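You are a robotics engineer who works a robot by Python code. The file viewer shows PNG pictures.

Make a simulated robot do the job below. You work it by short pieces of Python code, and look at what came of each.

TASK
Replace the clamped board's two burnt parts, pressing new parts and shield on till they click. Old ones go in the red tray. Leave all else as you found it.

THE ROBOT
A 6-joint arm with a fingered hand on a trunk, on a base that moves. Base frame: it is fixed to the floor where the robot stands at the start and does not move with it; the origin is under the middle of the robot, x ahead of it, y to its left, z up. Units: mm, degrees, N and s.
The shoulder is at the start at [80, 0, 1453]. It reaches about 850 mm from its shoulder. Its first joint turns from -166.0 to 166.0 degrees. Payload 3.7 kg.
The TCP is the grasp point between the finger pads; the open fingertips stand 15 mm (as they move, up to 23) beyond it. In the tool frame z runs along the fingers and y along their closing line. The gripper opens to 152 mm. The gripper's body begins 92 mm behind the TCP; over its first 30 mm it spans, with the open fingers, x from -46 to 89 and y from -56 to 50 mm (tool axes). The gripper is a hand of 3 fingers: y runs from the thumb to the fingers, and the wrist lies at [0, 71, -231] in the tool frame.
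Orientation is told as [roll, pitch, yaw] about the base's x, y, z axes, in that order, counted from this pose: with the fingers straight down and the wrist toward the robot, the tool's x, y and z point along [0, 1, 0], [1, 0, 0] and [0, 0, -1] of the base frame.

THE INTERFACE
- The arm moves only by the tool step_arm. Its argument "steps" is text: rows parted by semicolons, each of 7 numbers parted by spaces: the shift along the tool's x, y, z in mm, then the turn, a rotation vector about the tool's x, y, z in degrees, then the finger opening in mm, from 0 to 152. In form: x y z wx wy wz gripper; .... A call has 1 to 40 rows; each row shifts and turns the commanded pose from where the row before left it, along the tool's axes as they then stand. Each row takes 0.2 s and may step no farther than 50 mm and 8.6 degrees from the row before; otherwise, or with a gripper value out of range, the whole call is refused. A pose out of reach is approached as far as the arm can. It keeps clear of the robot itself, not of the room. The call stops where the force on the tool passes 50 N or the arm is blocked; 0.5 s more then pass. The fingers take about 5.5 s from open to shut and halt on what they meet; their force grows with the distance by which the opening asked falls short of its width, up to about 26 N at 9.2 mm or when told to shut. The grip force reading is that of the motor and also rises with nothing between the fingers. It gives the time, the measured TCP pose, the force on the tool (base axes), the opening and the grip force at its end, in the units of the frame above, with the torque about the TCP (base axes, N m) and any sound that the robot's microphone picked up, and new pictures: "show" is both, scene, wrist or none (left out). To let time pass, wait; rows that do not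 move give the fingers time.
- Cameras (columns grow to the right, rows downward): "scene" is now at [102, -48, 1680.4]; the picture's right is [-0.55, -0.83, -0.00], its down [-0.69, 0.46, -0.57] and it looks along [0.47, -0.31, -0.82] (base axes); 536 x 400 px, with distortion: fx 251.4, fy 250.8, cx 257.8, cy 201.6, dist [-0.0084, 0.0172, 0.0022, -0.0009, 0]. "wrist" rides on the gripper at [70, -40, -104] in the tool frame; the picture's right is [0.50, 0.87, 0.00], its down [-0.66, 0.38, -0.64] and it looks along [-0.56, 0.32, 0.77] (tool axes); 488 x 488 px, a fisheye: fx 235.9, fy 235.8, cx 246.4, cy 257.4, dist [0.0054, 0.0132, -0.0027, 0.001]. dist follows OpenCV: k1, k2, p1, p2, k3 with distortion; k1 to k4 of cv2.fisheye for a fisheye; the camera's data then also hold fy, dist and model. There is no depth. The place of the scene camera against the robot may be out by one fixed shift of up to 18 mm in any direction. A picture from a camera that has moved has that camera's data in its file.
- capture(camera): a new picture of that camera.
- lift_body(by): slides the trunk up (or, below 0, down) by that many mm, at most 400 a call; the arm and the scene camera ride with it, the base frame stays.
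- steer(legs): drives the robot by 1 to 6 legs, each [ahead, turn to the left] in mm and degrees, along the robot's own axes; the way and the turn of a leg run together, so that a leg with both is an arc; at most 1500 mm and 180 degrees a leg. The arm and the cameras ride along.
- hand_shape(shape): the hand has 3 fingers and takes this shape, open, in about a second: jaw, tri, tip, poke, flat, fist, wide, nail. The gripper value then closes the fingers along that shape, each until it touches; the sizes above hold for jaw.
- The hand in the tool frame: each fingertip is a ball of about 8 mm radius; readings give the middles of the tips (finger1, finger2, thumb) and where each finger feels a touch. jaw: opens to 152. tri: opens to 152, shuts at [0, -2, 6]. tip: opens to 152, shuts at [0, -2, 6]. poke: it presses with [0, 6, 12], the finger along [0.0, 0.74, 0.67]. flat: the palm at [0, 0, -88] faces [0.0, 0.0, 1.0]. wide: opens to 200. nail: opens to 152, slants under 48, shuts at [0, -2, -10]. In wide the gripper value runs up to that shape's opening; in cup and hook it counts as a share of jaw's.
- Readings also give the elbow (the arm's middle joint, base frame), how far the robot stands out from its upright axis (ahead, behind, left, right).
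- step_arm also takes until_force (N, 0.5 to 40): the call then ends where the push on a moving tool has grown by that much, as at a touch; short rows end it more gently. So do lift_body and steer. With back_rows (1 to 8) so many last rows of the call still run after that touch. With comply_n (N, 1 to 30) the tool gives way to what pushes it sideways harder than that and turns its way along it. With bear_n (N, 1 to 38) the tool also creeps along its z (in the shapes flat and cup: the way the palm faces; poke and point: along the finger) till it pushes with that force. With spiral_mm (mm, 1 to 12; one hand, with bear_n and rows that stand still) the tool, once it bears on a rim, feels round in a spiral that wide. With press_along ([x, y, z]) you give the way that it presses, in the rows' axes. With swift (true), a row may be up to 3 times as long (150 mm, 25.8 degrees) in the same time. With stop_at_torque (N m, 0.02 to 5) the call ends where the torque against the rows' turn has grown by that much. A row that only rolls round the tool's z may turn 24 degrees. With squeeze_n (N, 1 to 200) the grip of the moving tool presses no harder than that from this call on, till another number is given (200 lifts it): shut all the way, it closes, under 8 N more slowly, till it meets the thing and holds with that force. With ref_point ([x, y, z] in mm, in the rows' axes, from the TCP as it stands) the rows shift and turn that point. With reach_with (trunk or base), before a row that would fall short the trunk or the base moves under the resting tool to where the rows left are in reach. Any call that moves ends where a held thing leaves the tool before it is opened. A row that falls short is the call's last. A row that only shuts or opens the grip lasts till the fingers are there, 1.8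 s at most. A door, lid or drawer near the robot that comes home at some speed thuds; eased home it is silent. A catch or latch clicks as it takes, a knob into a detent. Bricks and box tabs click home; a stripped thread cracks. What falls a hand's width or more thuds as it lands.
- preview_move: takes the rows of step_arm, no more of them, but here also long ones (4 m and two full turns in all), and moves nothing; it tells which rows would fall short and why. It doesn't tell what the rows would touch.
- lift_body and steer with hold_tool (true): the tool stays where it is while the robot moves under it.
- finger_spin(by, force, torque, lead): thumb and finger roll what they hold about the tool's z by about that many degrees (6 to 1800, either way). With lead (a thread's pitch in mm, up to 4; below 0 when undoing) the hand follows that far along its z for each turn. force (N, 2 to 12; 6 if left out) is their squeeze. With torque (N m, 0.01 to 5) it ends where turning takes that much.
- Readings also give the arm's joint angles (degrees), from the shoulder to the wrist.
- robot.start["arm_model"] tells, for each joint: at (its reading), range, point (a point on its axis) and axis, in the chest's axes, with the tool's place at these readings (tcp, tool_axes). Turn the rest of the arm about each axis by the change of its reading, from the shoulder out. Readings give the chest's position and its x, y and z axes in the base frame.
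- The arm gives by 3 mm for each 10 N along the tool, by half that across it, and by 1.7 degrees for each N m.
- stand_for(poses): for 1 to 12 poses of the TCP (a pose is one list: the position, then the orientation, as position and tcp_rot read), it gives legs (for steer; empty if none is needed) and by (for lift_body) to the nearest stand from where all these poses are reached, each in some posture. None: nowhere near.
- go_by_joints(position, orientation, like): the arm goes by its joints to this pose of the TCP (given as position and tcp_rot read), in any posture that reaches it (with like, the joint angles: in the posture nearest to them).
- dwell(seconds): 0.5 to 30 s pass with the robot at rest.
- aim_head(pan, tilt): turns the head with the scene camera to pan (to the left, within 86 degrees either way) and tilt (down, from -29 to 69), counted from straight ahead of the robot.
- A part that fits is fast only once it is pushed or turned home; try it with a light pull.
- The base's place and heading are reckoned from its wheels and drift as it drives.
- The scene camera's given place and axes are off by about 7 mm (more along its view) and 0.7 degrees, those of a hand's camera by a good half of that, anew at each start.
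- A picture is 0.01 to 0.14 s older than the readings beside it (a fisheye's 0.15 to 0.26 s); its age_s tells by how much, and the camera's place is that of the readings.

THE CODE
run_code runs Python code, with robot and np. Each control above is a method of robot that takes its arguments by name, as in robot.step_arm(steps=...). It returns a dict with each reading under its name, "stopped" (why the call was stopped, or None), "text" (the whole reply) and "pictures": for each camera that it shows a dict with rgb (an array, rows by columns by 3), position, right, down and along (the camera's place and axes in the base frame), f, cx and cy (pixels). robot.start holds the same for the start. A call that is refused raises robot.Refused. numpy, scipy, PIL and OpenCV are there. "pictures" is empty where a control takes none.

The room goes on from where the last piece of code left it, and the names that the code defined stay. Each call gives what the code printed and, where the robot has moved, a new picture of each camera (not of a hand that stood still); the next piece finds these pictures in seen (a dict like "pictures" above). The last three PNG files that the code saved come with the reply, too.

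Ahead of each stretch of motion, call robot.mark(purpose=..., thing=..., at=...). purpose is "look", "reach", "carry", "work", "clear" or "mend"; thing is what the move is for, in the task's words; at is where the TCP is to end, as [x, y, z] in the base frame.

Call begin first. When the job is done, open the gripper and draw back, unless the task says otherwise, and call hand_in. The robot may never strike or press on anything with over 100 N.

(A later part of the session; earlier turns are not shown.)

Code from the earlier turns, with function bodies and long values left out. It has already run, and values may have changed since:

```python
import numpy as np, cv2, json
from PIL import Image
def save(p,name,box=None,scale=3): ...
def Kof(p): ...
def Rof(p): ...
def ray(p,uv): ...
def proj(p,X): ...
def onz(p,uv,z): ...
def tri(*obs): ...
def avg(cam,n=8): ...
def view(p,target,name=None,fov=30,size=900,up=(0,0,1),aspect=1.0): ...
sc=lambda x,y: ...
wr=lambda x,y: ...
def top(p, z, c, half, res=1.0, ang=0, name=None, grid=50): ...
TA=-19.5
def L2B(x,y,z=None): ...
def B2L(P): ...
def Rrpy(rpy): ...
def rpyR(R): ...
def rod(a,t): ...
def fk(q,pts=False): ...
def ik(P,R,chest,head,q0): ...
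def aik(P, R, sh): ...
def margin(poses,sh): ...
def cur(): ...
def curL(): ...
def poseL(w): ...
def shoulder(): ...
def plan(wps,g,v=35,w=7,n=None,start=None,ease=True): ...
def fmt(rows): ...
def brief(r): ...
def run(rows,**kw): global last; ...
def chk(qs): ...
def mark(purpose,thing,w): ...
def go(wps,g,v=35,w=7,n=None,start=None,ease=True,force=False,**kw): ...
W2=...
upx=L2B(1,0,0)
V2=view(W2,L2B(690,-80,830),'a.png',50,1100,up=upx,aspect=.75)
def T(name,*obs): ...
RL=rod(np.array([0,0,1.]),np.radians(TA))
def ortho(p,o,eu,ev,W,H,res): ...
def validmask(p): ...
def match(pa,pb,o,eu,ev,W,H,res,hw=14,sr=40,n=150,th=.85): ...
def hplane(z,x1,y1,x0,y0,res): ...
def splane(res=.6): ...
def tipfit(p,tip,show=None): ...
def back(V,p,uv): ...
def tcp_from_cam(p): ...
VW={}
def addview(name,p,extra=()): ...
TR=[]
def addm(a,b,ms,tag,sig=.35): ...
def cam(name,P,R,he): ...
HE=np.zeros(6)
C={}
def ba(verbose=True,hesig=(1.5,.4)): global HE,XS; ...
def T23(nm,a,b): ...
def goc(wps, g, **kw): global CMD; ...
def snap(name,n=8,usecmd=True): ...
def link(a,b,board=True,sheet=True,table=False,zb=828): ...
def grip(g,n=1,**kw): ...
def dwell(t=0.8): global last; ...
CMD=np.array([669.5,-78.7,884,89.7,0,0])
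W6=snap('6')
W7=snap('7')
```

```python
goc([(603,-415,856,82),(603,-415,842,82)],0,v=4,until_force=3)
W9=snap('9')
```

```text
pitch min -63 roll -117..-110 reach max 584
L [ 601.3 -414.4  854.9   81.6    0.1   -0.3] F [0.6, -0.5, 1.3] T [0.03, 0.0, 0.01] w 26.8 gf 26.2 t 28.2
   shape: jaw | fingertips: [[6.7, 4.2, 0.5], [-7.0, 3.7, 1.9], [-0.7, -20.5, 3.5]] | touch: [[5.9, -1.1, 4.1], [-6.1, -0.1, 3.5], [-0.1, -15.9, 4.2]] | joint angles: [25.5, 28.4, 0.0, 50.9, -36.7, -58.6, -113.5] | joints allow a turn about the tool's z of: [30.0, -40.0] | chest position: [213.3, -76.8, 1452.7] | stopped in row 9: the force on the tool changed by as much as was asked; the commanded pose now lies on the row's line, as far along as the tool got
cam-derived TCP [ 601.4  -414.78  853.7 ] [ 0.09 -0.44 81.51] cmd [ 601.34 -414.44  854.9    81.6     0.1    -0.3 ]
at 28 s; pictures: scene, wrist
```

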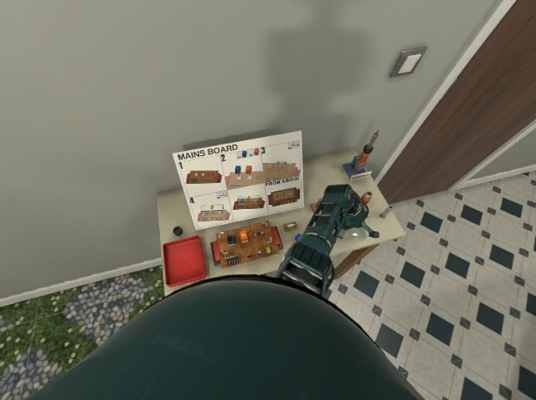

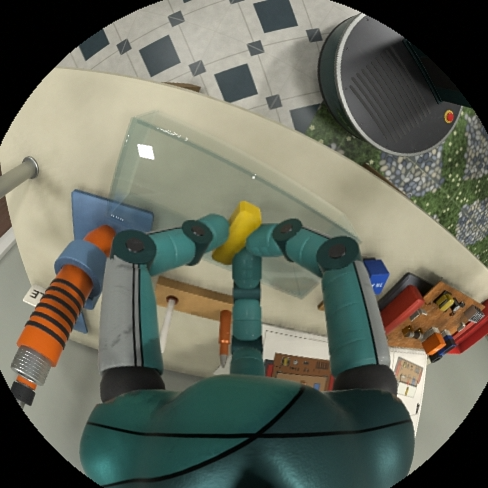

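```python
mark('clear','shield',(602,-415,890))
CMD=np.array([602.5,-415,854.5,82,0,0])
grip(46)
goc([(602.5,-415,888,82)],50,v=14)
W10=snap('10')
view(W10,L2B(600,-422,830),'a.png',90,1100,up=upx,aspect=.7)
mark('reach','burnt relay',(666,-30,897))
goc([(635,-270,908,87),(662,-70,906,90),(666,-30,897,90)],56,v=35)
W11=snap('11')
link('11','7');link('11','2');link('11','3');ba()
Image.fromarray(np.hstack([top(C[k],860,L2B(668,-60),(45,50),0.22,TA,None,10) for k in ['2','7','11']])).save('b.png')
view(W11,L2B(668,-40,850),'c.png',60,1100,up=upx,aspect=.7);
```

```text
L [ 600.3 -416.   856.1   81.6    0.1   -0.2] F [0.8, 0.0, 0.8] T [0.02, 0.04, -0.02] w 46.1 gf 3.7 t 29.7
   mean force: [0.2, 0.06, 0.53] | shape: jaw | fingertips: [[26.8, 15.9, 6.1], [-27.6, 16.4, 5.8], [-0.6, -31.8, 6.4]] | touch: [[27.2, 13.3, 16.2], -, [-1.9, -34.2, 16.0]] | joint angles: [25.6, 28.2, 0.0, 51.3, -36.7, -58.7, -113.6] | joints allow a turn about the tool's z of: [30.0, -40.0] | chest position: [213.2, -76.3, 1452.8]
pitch min -65 roll -119..-114 reach max 574
L [ 599.9 -415.9  887.9   81.6    0.1   -0.3] F [0.2, 0.5, 0.6] T [0.0, -0.04, -0.01] w 50.1 gf 0.1 t 31.2
   shape: jaw | fingertips: [[29.0, 16.6, 5.8], [-28.9, 17.3, 6.1], [0.0, -33.9, 6.1]] | joint angles: [25.5, 26.3, 0.0, 62.0, -34.0, -65.9, -119.3] | joints allow a turn about the tool's z of: [50.0, -40.0] | chest position: [213.3, -76.4, 1452.7]
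cam-derived TCP [ 602.27 -414.36  889.17] [ 0.03 -0.3  81.71] cmd [ 602.5 -415.   888.    82.     0.     0. ]
pitch min -103 roll -120..-87 reach max 549
L [665.4 -28.4 898.8  89.7  -0.1  -0.2] F [1.5, 0.0, -0.4] T [0.01, 0.02, 0.01] w 56.4 gf 0.1 t 34.5
   shape: jaw | fingertips: [[31.8, 18.5, 5.9], [-32.1, 18.7, 6.3], [-0.3, -37.1, 5.6]] | joint angles: [-30.9, 12.3, 0.0, 86.0, -40.1, -103.4, -86.8] | joints allow a turn about the tool's z of: [20.0, -80.0] | chest position: [213.4, -76.3, 1452.7]
cam-derived TCP [666.85 -28.84 898.18] [-0.05 -0.31 89.69] cmd [666. -30. 897.  90.   0.   0.]
link 11 7 [66, 14]
link 11 2 [37, 15]
link 11 3 [66, 21]
HE [ 0.41 -1.05 -1.15 -0.05  0.34 -0.17]
1 [ 0.02 -0.04  0.08 -0.01 -0.02 -0.  ] 6 0.35
2 [-1.04  0.17 -0.22 -0.08  0.05 -0.4 ] 400 0.29
3 [-0.21  0.32 -0.63  0.03  0.06  0.05] 690 0.17
4 [ 1.65 -1.22  0.97  0.04 -0.13  0.12] 386 0.15
5 [ 0.23  0.01 -0.35  0.03  0.03  0.12] 378 0.17
6 [0. 0. 0. 0. 0. 0.] 0 
7 [ 0.14  0.7   0.02  0.02 -0.08  0.03] 356 0.18
8 [-0.12  0.22 -0.1  -0.09  0.05  0.19] 55 0.57
9 [0. 0. 0. 0. 0. 0.] 0 
10 [0. 0. 0. 0. 0. 0.] 0 
11 [-0.68 -0.16  0.24  0.05  0.06 -0.05] 219 0.2
at 34 s; pictures: scene, wrist, a.png, b.png, c.png
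```

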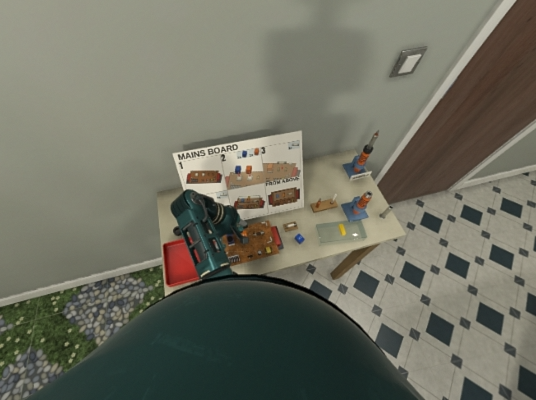

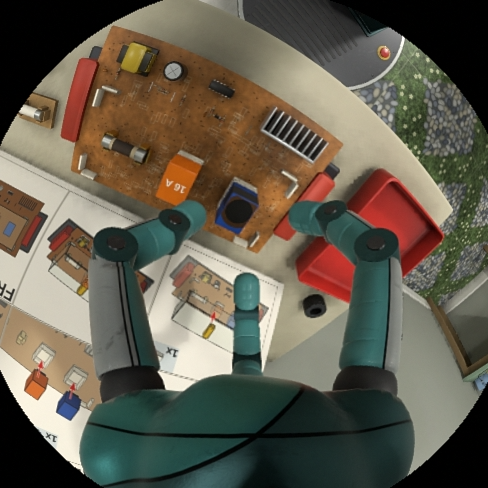

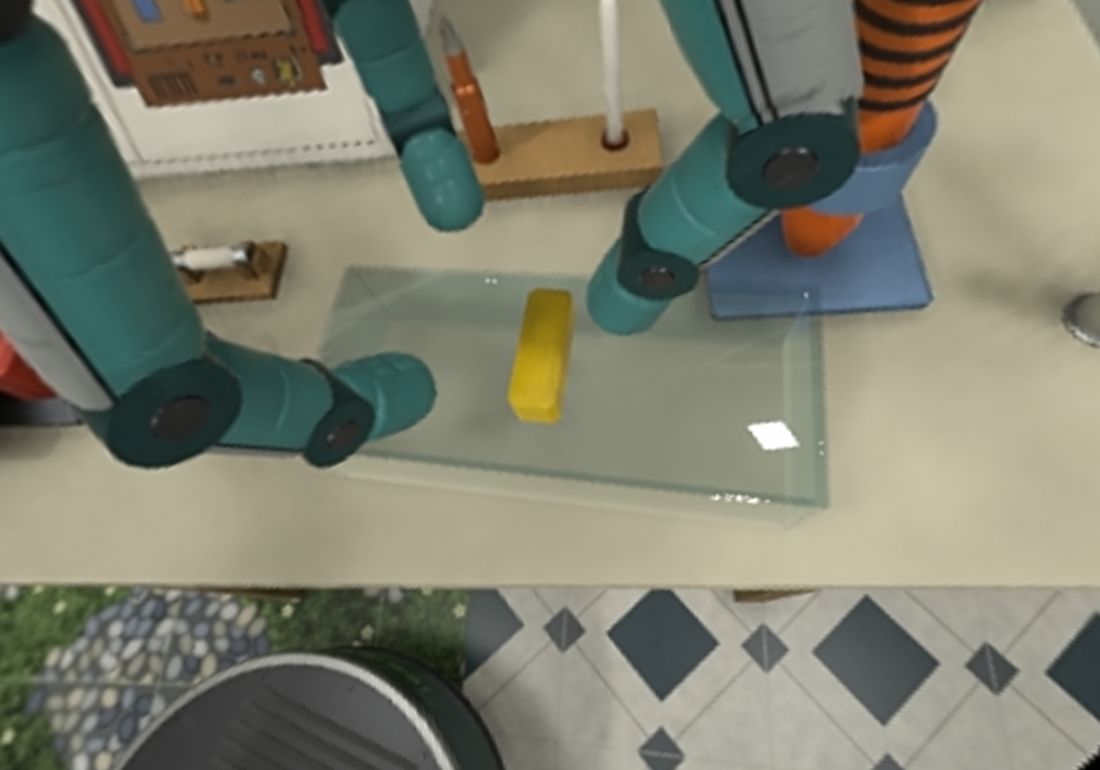

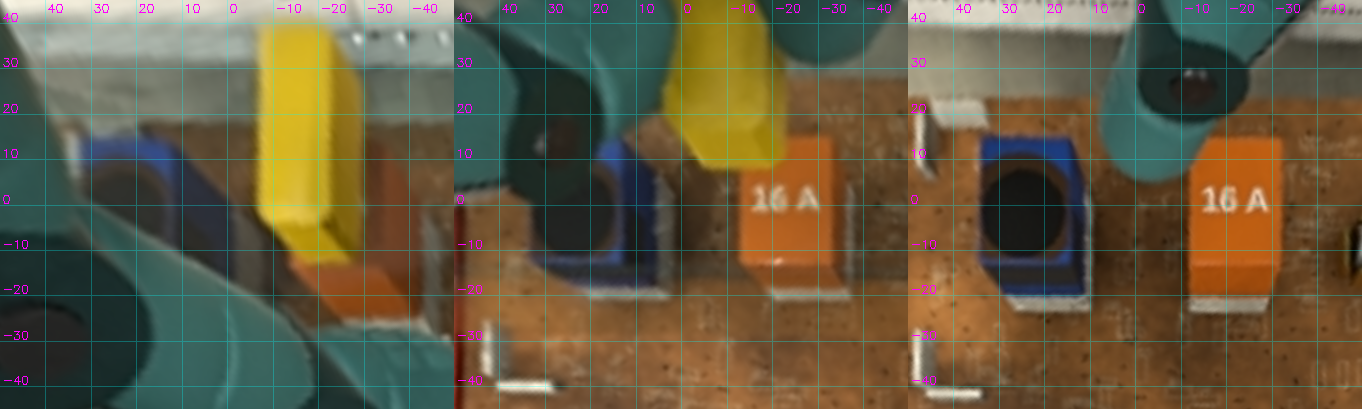

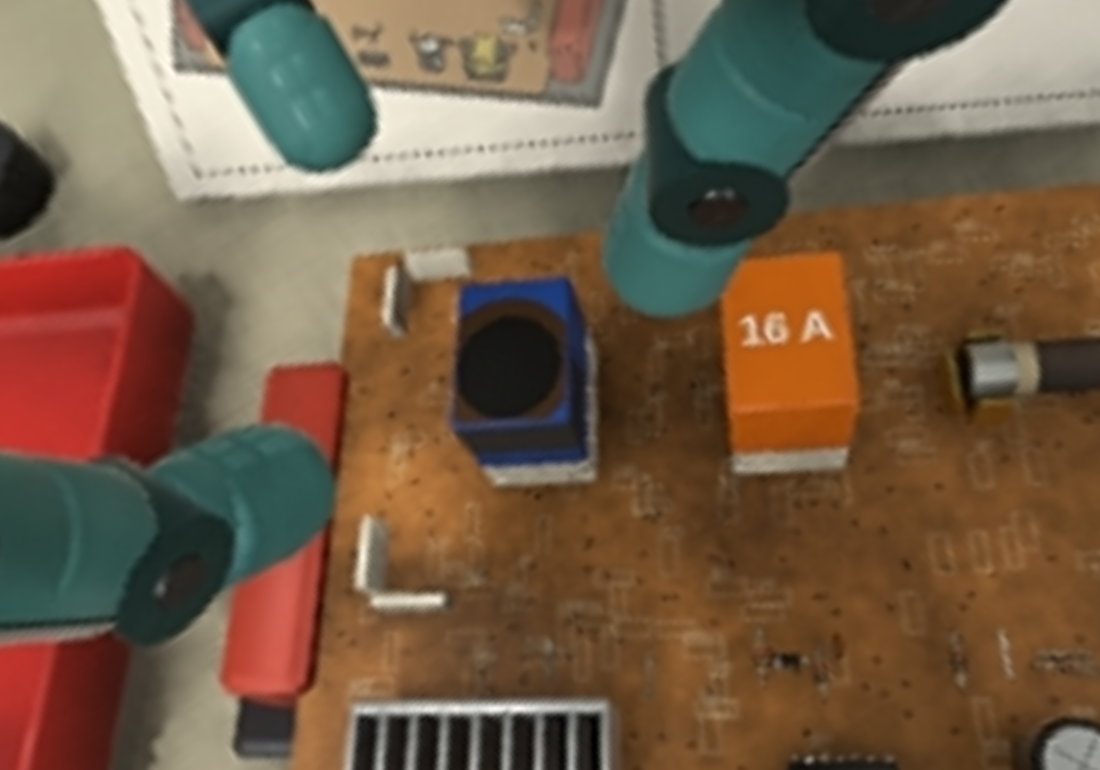

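```python
def truepose(n): P,R=VW[n]['pose']; e=rpyR(RL.T@R); return np.r_[B2L(P),e[2],e[0],e[1]]
print(truepose('11'))
mark('reach','burnt relay',(670.5,-27,854))
r=goc([(670.3,-27.6,877,90)],45,v=12)
r=goc([(670.3,-27.6,853.5,90)],45,v=6,until_force=3)
W12=snap('12')
view(C['12'],L2B(668,-40,850),'a.png',60,1100,up=upx,aspect=.7);
link('12','11');link('12','7');link('12','3');ba(False);print(truepose('12'))
```

```text
[665.52 -29.46 898.23  89.75   0.02  -0.2 ]
pitch min -102 roll -86..-84 reach max 510
L [669.4 -27.2 879.1  89.6  -0.   -0.3] F [-0.5, 0.6, -0.4] T [0.01, -0.01, -0.02] w 43.0 gf 0.0 t 35.8
   shape: jaw | fingertips: [[26.2, 15.3, 5.7], [-25.9, 15.3, 5.8], [-0.1, -29.4, 5.6]] | joint angles: [-31.1, 13.2, 0.0, 80.3, -39.4, -99.9, -83.5] | joints allow a turn about the tool's z of: [30.0, -80.0] | chest position: [213.4, -76.3, 1452.7]
pitch min -99 roll -83..-80 reach max 526
L [669.2 -27.1 856.9  89.6  -0.   -0.3] F [-0.2, -0.3, -0.2] T [-0.03, -0.02, 0.02] w 44.7 gf 0.0 t 37.3
   shape: jaw | fingertips: [[27.5, 15.3, 6.1], [-26.9, 15.5, 6.4], [0.1, -31.0, 5.4]] | joint angles: [-31.1, 13.7, 0.0, 74.5, -38.9, -95.8, -80.2] | joints allow a turn about the tool's z of: [50.0, -80.0] | chest position: [213.5, -76.3, 1452.7]
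cam-derived TCP [671.1  -27.05 854.75] [-0.1  -0.32 89.69] cmd [670.3 -27.6 853.5  90.    0.    0. ]
link 12 11 [91, 48]
link 12 7 [58, 3]
link 12 3 [56, 17]
[669.77 -26.89 856.53  89.7   -0.05  -0.23]
at 37 s; pictures: scene, wrist, a.png
```

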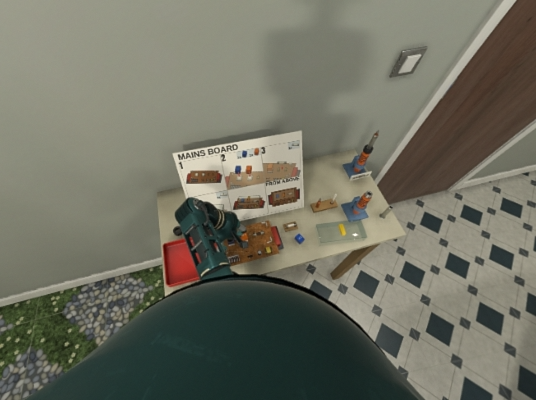

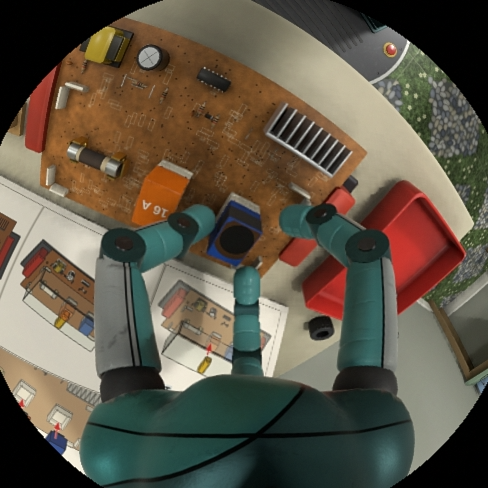

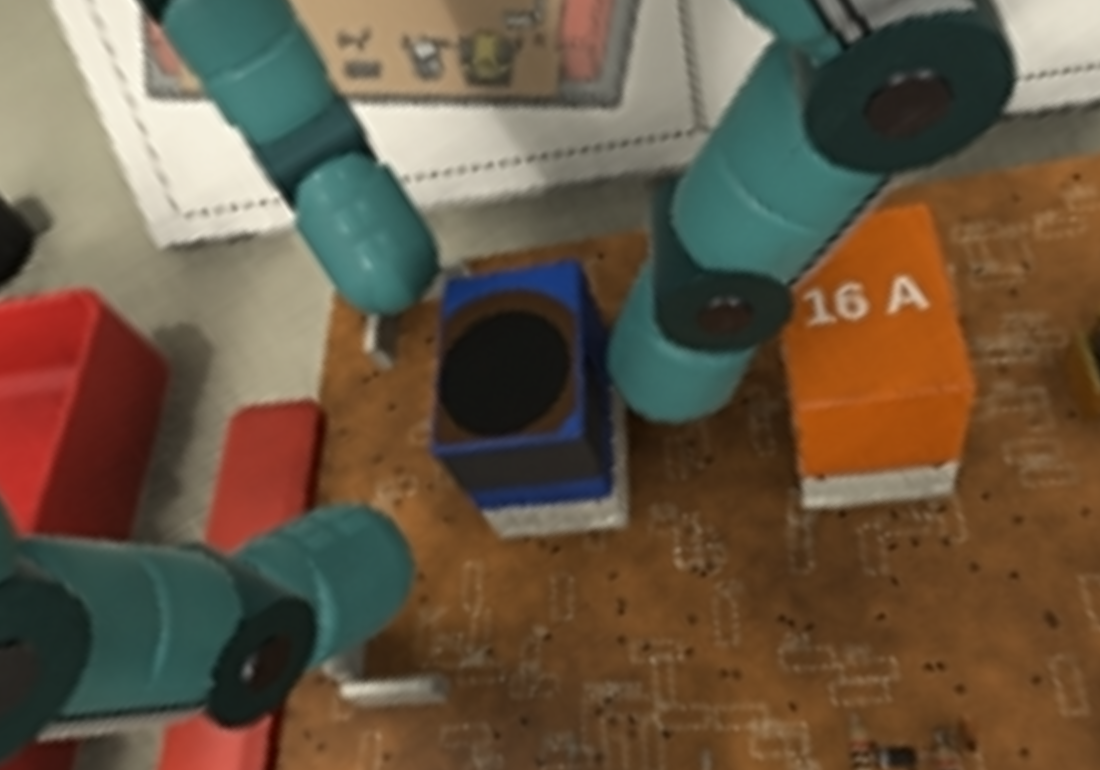

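```python
V12=view(C['12'],L2B(668,-40,850),None,60,1100,up=upx,aspect=.7)
# the picture just looked at was made with the pre-adjustment camera; rebuild it
c12=cam('12',VW['12']['P'],VW['12']['R'],HE); V12=view(c12,L2B(668,-40,850),None,60,1100,up=upx,aspect=.7)
V11=view(W11,L2B(668,-40,850),None,60,1100,up=upx,aspect=.7)
V7=view(W7,L2B(670,-86,890),None,100,1200,up=upx,aspect=.7)
for nm,a,b in [('FL',(447,274),(462,284)),('FR',(579,262),(569,278)),('NR',(581,438),(570,423)),('NL',(432,449),(451,428)),('bNR',(611,497),(586,461)),('bNL',(479,508),(478,467)),('sNR',(628,527),(596,481))]:
    T(nm,(C['12'],back(V12,c12,a)),(C['11'],back(V11,W11,b)))
T('FR3',(C['12'],back(V12,c12,(579,262))),(C['11'],back(V11,W11,(569,278))),(C['2'],back(V2,W2,(355,402))))
T('oFR',(C['12'],back(V12,c12,(924,205))),(C['11'],back(V11,W11,(838,253))),(C['7'],back(V7,W7,(639,419))))
T('oNL',(C['12'],back(V12,c12,(793,408))),(C['11'],back(V11,W11,(729,409))),(C['7'],back(V7,W7,(589,487))))
goc([(670.6,-27.6,851.5,90)],45)
grip(0,3)
W13=snap('13',usecmd=False)
link('13','12');link('13','11');ba(False);print(truepose('13'))
V13=view(C['13'],L2B(668,-40,850),'a.png',60,1100,up=upx,aspect=.7);
```

```text
FL [684.  -26.1 858.8] [array([0.3, 0. ]), array([-0.2, -0. ])]
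FR [685.3 -44.9 855.2] [array([-0., -0.]), array([0., 0.])]
NR [656.5 -45.  855.6] [array([-0.4, -0. ]), array([0.3, 0. ])]
NL [656.8 -24.8 856.6] [array([ 0.3, -0. ]), array([-0.3,  0. ])]
bNR [656.8 -44.8 835.8] [array([-0., -0.]), array([0., 0.])]
bNL [657.4 -24.  835.1] [array([ 0.6, -0.1]), array([-0.5,  0. ])]
sNR [657.  -45.  823.7] [array([0.1, 0. ]), array([-0.1, -0. ])]
FR3 [684.5 -45.2 856.3] [array([-0.1,  0.2]), array([ 0.1, -0.1]), array([-0. , -0.1])]
oFR [684.7 -92.3 855.8] [array([-0.2, -0.5]), array([ 0.1, -0.2]), array([0. , 0.5])]
oNL [657.5 -71.6 854.8] [array([-0.2, -0.1]), array([0.2, 0. ]), array([-0.,  0.])]
pitch min -95 roll -80..-80 reach max 528
L [670.3 -27.  852.4  89.6  -0.   -0.3] F [1.4, 0.1, 0.2] T [0.0, -0.03, 0.03] w 44.7 gf 0.0 t 37.8
   shape: jaw | fingertips: [[27.5, 15.3, 6.1], [-26.9, 15.5, 6.4], [0.1, -31.0, 5.4]] | joint angles: [-31.1, 13.7, 0.0, 74.0, -38.9, -95.4, -79.8] | joints allow a turn about the tool's z of: [50.0, -80.0] | chest position: [213.4, -76.3, 1452.7]
L [668.9 -26.2 853.3  89.6   0.2  -0.7] F [0.1, 5.3, 0.6] T [0.09, -0.02, -0.01] w 22.4 gf 26.2 t 40.7
   mean force: [0.15, 2.08, 0.2] | shape: jaw | fingertips: [[6.4, 3.2, 5.3], [-6.5, 4.7, 2.8], [0.0, -27.4, 6.4]] | touch: [[4.8, -0.4, 7.6], [-5.3, -0.6, 6.8], [0.3, -23.6, 5.8]] | joint angles: [-31.1, 13.8, 0.0, 73.9, -38.6, -95.3, -79.8] | joints allow a turn about the tool's z of: [50.0, -80.0] | chest position: [212.5, -75.9, 1452.1]
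cam-derived TCP [671.8  -25.04 851.19] [ 0.01 -0.7  89.72] cmd [670.6 -27.6 851.5  90.    0.    0. ]
link 13 12 [111, 66]
link 13 11 [92, 48]
[669.47 -25.09 852.42  89.7   -0.14  -0.54]
at 41 s; pictures: scene, wrist, a.png
```

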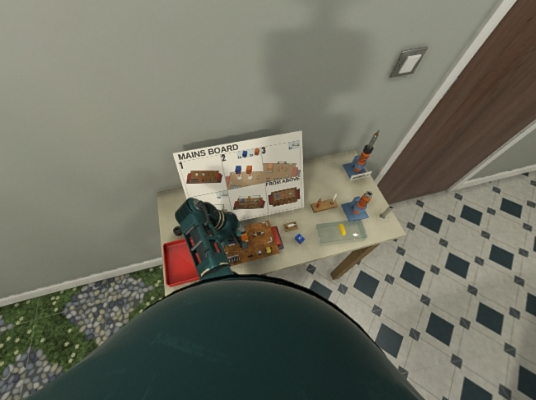

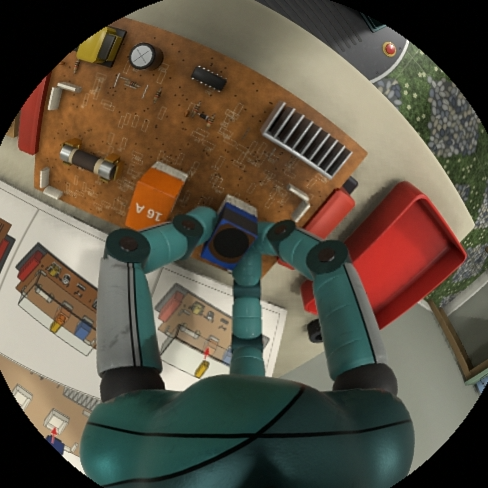

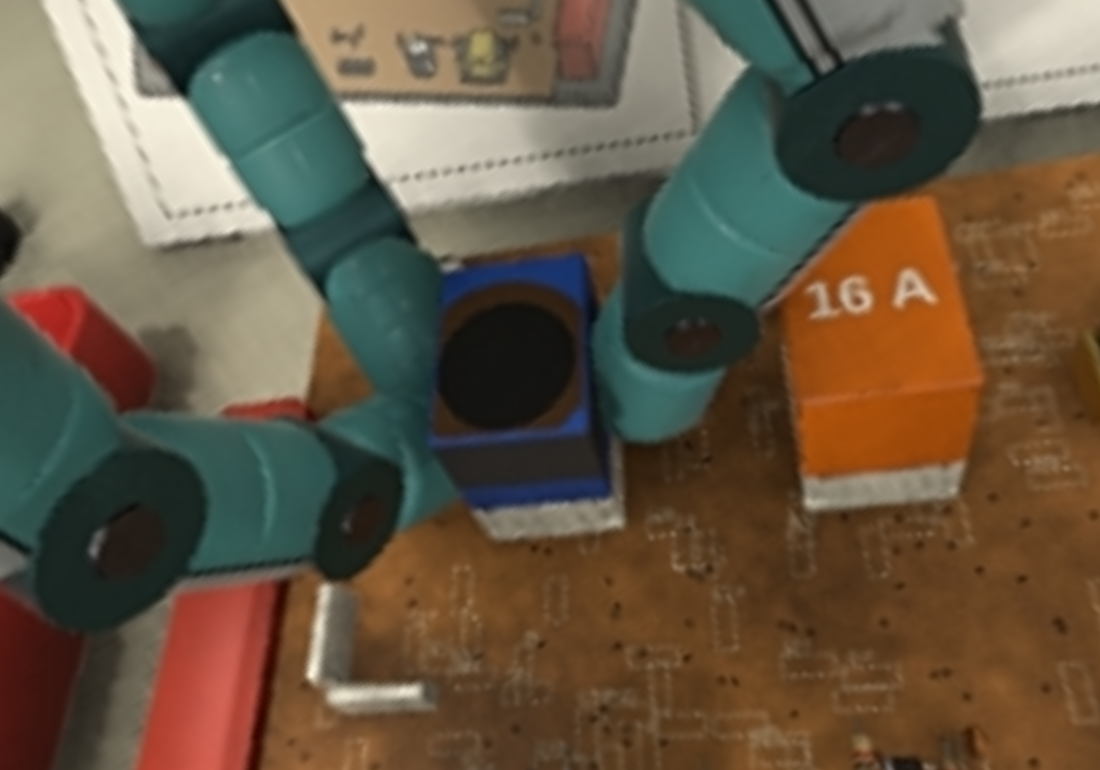

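```python
mark('work','burnt relay',(670.6,-27,886))
goc([(670.6,-27,858,90),(670.6,-27,884,90)],0,v=4)
W14=snap('14')
link('14','12');link('14','11');ba(False);print(truepose('14'))
V14=view(C['14'],L2B(668,-40,850),'a.png',60,1100,up=upx,aspect=.7);
Image.fromarray(np.hstack([top(C[k],800,L2B(660,140),(120,100),0.35,TA,None,20) for k in ['7','14']])).save('b.png')
```

```text
pitch min -101 roll -85..-80 reach max 527
L [671.4 -26.1 886.   89.6   0.3  -0.2] F [-0.4, 0.8, 0.0] T [0.0, -0.04, 0.0] w 22.9 gf 25.6 t 43.4
   shape: jaw | fingertips: [[6.4, 3.2, 5.3], [-6.5, 4.7, 2.8], [0.0, -27.4, 6.4]] | touch: [[3.8, -1.2, 4.9], [-4.6, 0.2, 6.0], [0.2, -22.5, 6.7]] | joint angles: [-31.2, 13.3, 0.0, 81.6, -39.7, -101.2, -84.5] | joints allow a turn about the tool's z of: [30.0, -80.0] | chest position: [212.3, -76.6, 1453.1] | heard: pop
cam-derived TCP [671.44 -26.21 885.1 ] [ 0.03 -0.18 89.64] cmd [670.6 -27.  884.   90.    0.    0. ]
link 14 12 [91, 44]
link 14 11 [105, 65]
[670.59 -26.48 885.16  89.75   0.24  -0.1 ]
at 43 s; pictures: scene, wrist, a.png, b.png
```

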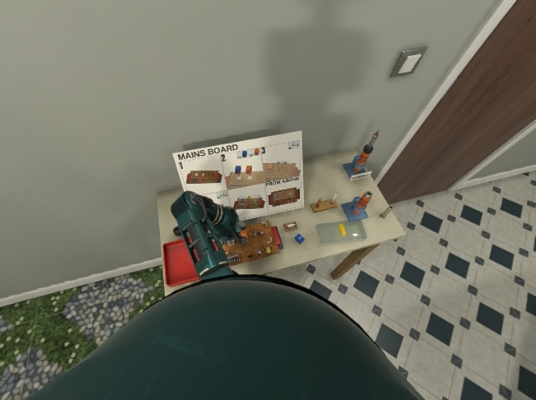

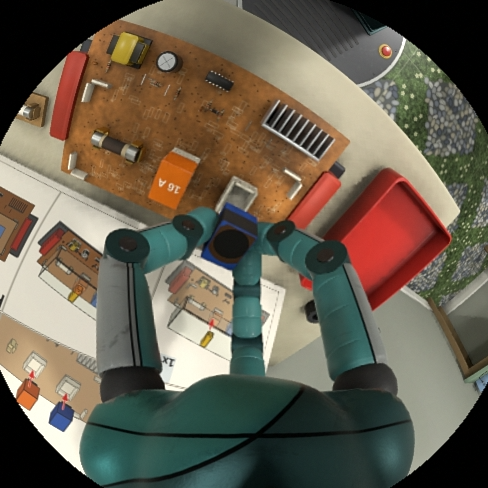

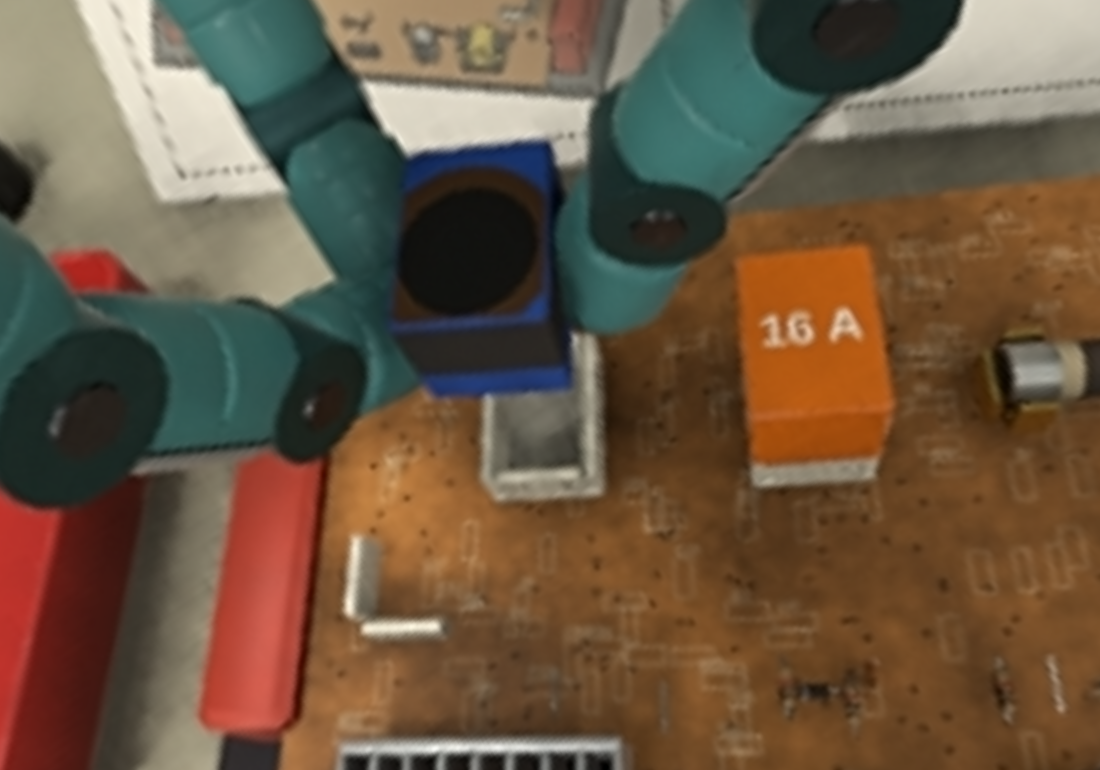

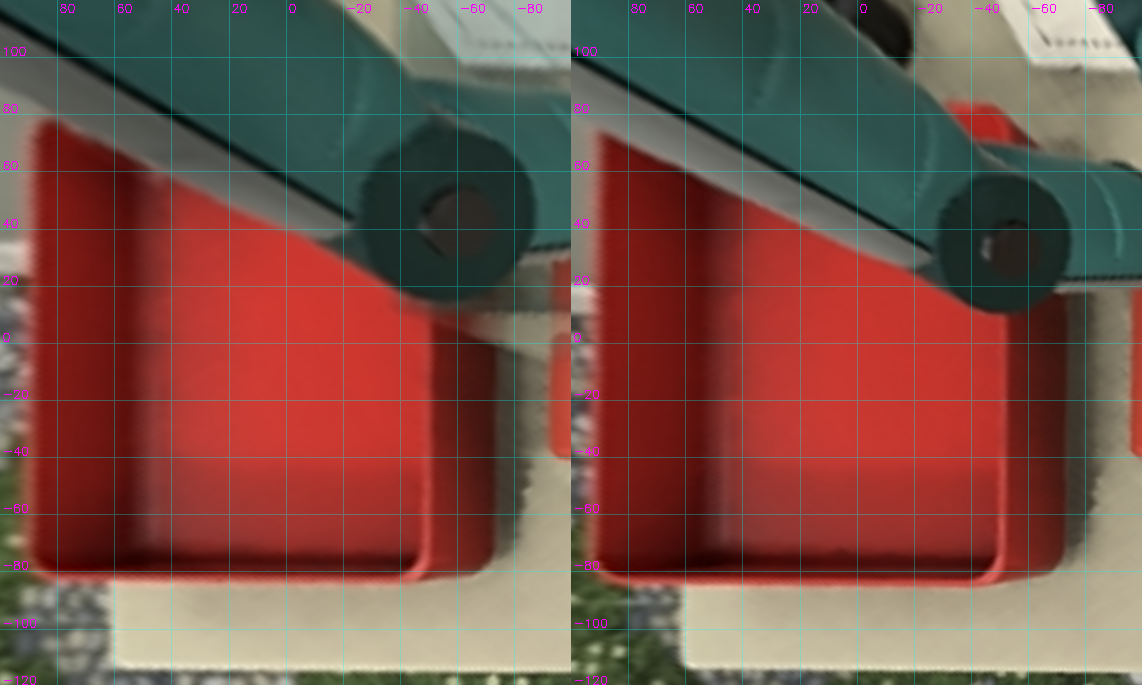

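```python
mark('carry','burnt relay',(680,138,825))
goc([(675,70,884,101),(680,132,866,109),(680,138,838,110)],0,v=28)
r=goc([(680,138,816,110)],0,v=4,until_force=3)
W15=snap('15')
```

```text
pitch min -101 roll -84..-72 reach max 573
L [679.9 137.5 841.  109.7   0.   -0.3] F [-0.7, 0.3, -0.7] T [0.01, -0.02, 0.0] w 23.2 gf 25.8 t 45.8
   shape: jaw | fingertips: [[6.4, 3.2, 5.3], [-6.5, 4.7, 2.8], [0.0, -27.4, 6.4]] | touch: [[3.7, -1.6, 5.2], [-5.3, 0.4, 5.5], [-0.3, -23.2, 4.9]] | joint angles: [-53.3, 24.7, 0.0, 54.0, -38.3, -89.7, -72.4] | joints allow a turn about the tool's z of: [50.0, -90.0] | chest position: [212.2, -76.4, 1453.1]
pitch min -89 roll -72..-67 reach max 588
L [680.4 140.2 823.8 109.7   0.   -0.3] F [0.2, 0.2, -0.6] T [-0.02, 0.04, 0.04] w 24.2 gf 26.1 t 47.9
   shape: jaw | fingertips: [[6.4, 3.2, 5.3], [-6.5, 4.7, 2.8], [-0.4, -27.0, 6.1]] | touch: [[4.6, -1.5, 4.9], [-5.1, 0.4, 3.8], [-0.4, -23.0, 5.5]] | joint angles: [-53.4, 26.7, 0.0, 46.6, -38.5, -85.6, -69.0] | joints allow a turn about the tool's z of: [30.0, -90.0] | chest position: [212.3, -76.5, 1453.1] | stopped in row 8: the force on the tool changed by as much as was asked; the commanded pose now lies on the row's line, as far along as the tool got
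cam-derived TCP [682.12 138.93 823.01] [ -0.13  -0.37 109.58] cmd [680.44 140.17 823.8  109.7    0.    -0.3 ]
at 48 s; pictures: scene, wrist
```

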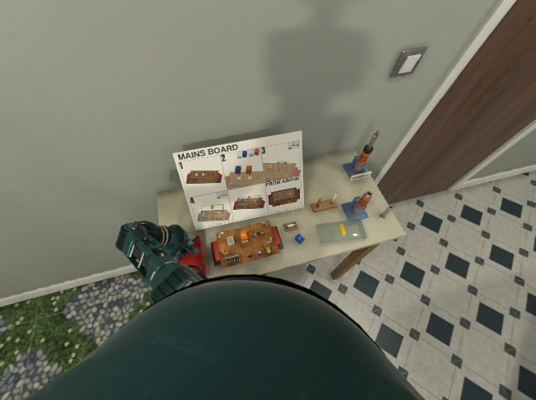

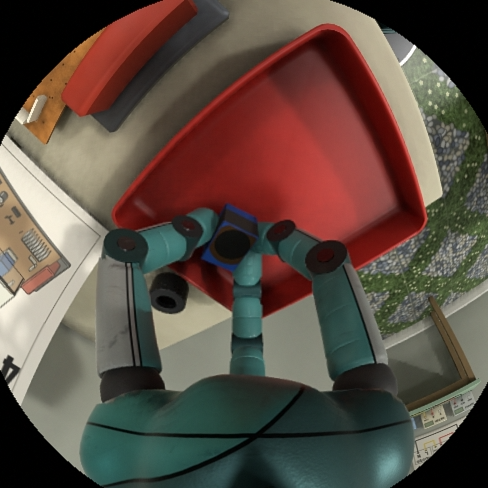

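```python
mark('clear','burnt relay',(681,139,860))
CMD=np.array([681,139,823.5,110,0,0])
grip(50)
goc([(681,139,862,110)],50,v=18)
W16=snap('16',4)
save(W16,'c.png',None,1.6)
mark('reach','burnt fuse',(672.5,-134,872))
goc([(678,50,890,114),(673,-105,886,119),(672.5,-134,872,120)],26,v=35)
W17=snap('17')
link('17','7',table=True);link('17','2',table=True);link('17','14');link('17','12');ba(False);print(HE,truepose('17'))
V17=view(C['17'],L2B(668,-134,838),'a.png',50,1100,up=upx,aspect=.7);
Image.fromarray(np.vstack([np.hstack([top(C[k],838,L2B(670,-134),(20,30),0.1,TA,None,5) for k in ks]) for ks in (['2','7'],['12','17'])])).save('b.png')
```

```text
L [680.2 139.9 823.4 109.7   0.   -0.3] F [0.5, 0.1, 0.9] T [-0.03, -0.06, 0.02] w 55.8 gf 0.0 t 49.4
   mean force: [0.07, 0.25, 0.59] | shape: jaw | fingertips: [[29.0, 17.1, 5.8], [-27.7, 16.6, 5.8], [-0.1, -38.6, 5.2]] | joint angles: [-53.4, 26.7, 0.0, 46.6, -38.5, -85.6, -68.9] | joints allow a turn about the tool's z of: [30.0, -90.0] | chest position: [212.3, -76.5, 1453.1]
pitch min -94 roll -76..-70 reach max 581
L [679.6 138.  862.3 109.7   0.   -0.3] F [-0.6, -0.2, -0.1] T [0.01, 0.02, -0.04] w 50.7 gf 0.1 t 50.8
   shape: jaw | fingertips: [[29.0, 17.1, 5.8], [-27.7, 16.6, 5.8], [-0.6, -34.4, 6.4]] | joint angles: [-53.3, 23.4, 0.0, 60.9, -38.5, -94.2, -75.8] | joints allow a turn about the tool's z of: [260.0, -80.0] | chest position: [212.2, -76.5, 1453.1]
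cam-derived TCP [682.02 139.22 861.68] [ -0.14  -0.3  109.61] cmd [681. 139. 862. 110.   0.   0.]
pitch min -95 roll -123..-78 reach max 550
L [ 671.  -135.2  871.5  119.8   -0.3   -0.4] F [0.1, 0.1, -0.4] T [0.02, 0.01, -0.02] w 25.4 gf 0.0 t 53.4
   shape: jaw | fingertips: [[18.3, 10.0, 6.4], [-18.3, 10.1, 6.0], [0.5, -20.7, 5.6]] | joint angles: [-12.2, 6.5, 0.0, 87.6, -32.3, -70.4, -122.9] | joints allow a turn about the tool's z of: [90.0, -30.0] | chest position: [212.3, -76.8, 1453.1]
cam-derived TCP [ 672.01 -134.98  869.78] [ -0.31  -0.42 119.7 ] cmd [ 672.5 -134.   872.   120.     0.     0. ]
link 17 7 [40, 19, 45]
link 17 2 [31, 35, 13]
link 17 14 [15, 15]
link 17 12 [7, 5]
[ 0.61 -1.15 -0.79 -0.23  0.19 -0.14] [ 673.35 -133.33  872.32  119.67   -0.17   -0.42]
at 53 s; pictures: scene, wrist, c.png, a.png, b.png
```

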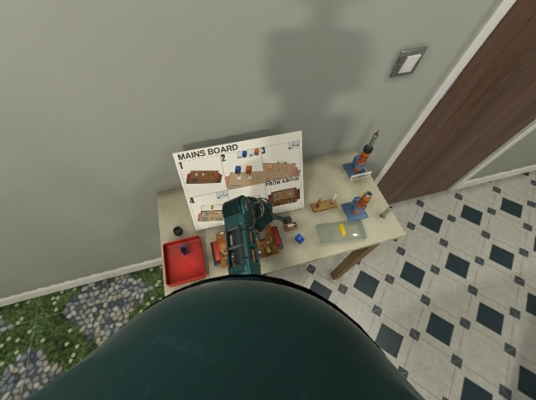

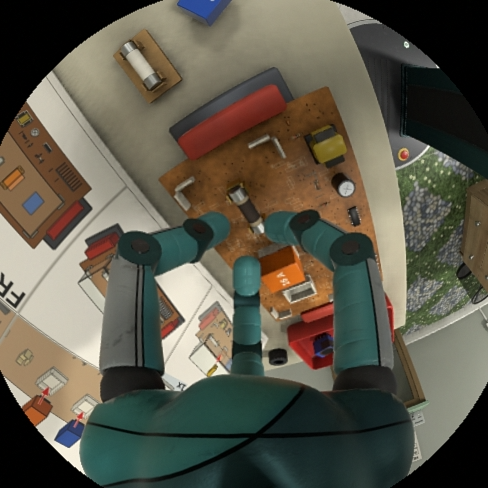

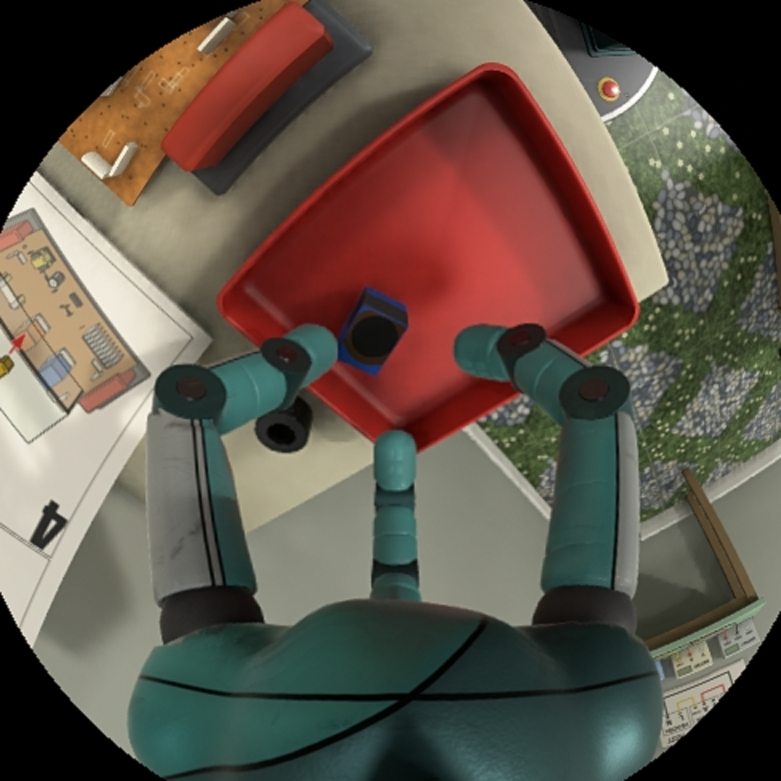

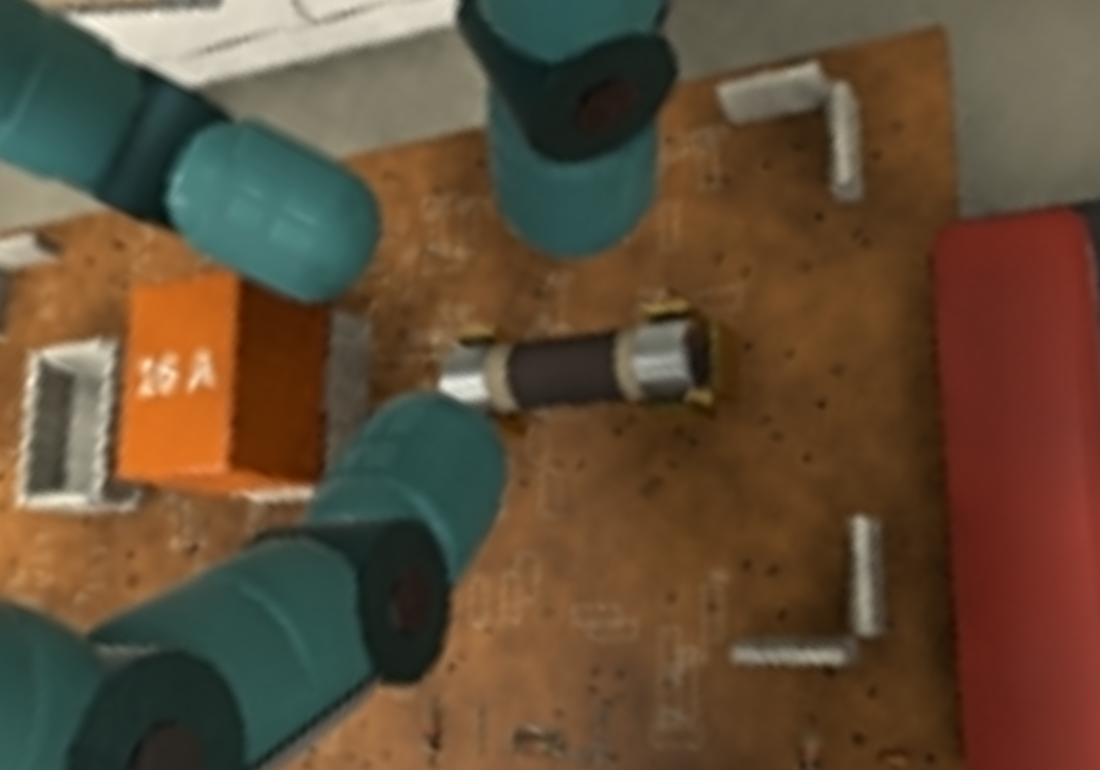

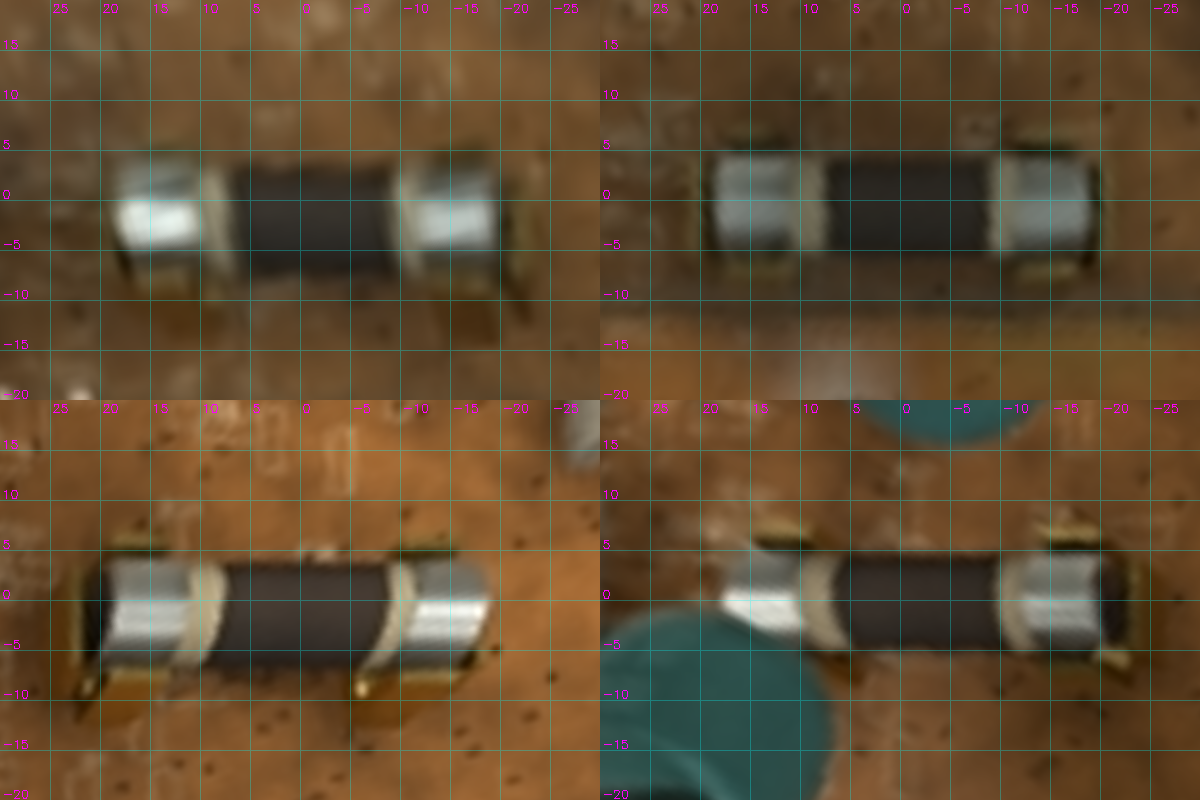

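```python
mark('reach','burnt fuse',(670.7,-143,842))
goc([(670.8,-143.7,857,90)],32,v=10,w=7)
W18=snap('18')
link('18','17',table=True);link('18','7',table=True);link('18','2');ba(False);print(HE,truepose('18'))
V18=view(C['18'],L2B(668,-134,838),'a.png',50,1100,up=upx,aspect=.7);
Image.fromarray(np.vstack([np.hstack([top(C[k],834,L2B(670,-134),(20,30),0.1,TA,None,5) for k in ks]) for ks in (['2','18'],['12','17'])])).save('b.png')
zz=XS[[t[0]=='b' and '17' in t[1] for t in TR],2];print(np.sort(zz).round())
```

```text
pitch min -85 roll -121..-94 reach max 522
L [ 668.8 -144.8  856.8   89.8   -0.1   -0.3] F [-0.2, -0.1, 0.3] T [-0.01, 0.0, -0.02] w 31.6 gf 0.1 t 55.3
   shape: jaw | fingertips: [[20.7, 12.0, 5.8], [-20.8, 12.4, 5.7], [0.1, -23.9, 6.3]] | joint angles: [-13.0, 12.7, 0.0, 76.1, -39.6, -84.6, -94.5] | joints allow a turn about the tool's z of: [80.0, -60.0] | chest position: [212.1, -76.6, 1453.1]
cam-derived TCP [ 670.14 -144.52  855.2 ] [-0.21 -0.33 89.71] cmd [ 670.8 -143.7  857.    90.     0.     0. ]
link 18 17 [41, 17, 32]
link 18 7 [65, 16, 49]
link 18 2 [63, 20]
[ 0.65 -1.31 -0.72 -0.29  0.24 -0.16] [ 669.18 -143.93  855.88   90.06   -0.15   -0.24]
[798. 798. 799. 801. 809. 809. 810. 811. 811. 812. 812. 812. 813. 813. 813. 813. 813. 813. 813. 814. 814. 814. 814. 815. 819. 820. 822. 823. 823. 823. 823.
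 823. 823. 823. 823. 823. 823. 824. 824. 824. 824. 824. 824. 824. 824. 824. 824. 824. 824. 824. 824. 824. 824. 824. 824. 824. 825. 825. 825. 825. 825. 825.
 825. 825. 825. 825. 825. 825. 826. 826. 826. 826. 826. 826. 826. 829. 829. 830. 830. 830. 830. 830. 830. 830. 831. 831. 832. 833. 834. 834. 835. 835. 835.
 835. 835. 835. 836. 836. 836. 836. 836. 836. 836. 836. 836. 836. 836. 836. 836. 837. 837. 837. 837. 837. 837. 837. 837. 837. 837. 837. 837. 837. 837. 837.
 837. 837. 837. 837. 837. 837. 837. 838. 840. 841.]
at 55 s; pictures: scene, wrist, a.png, b.png
```

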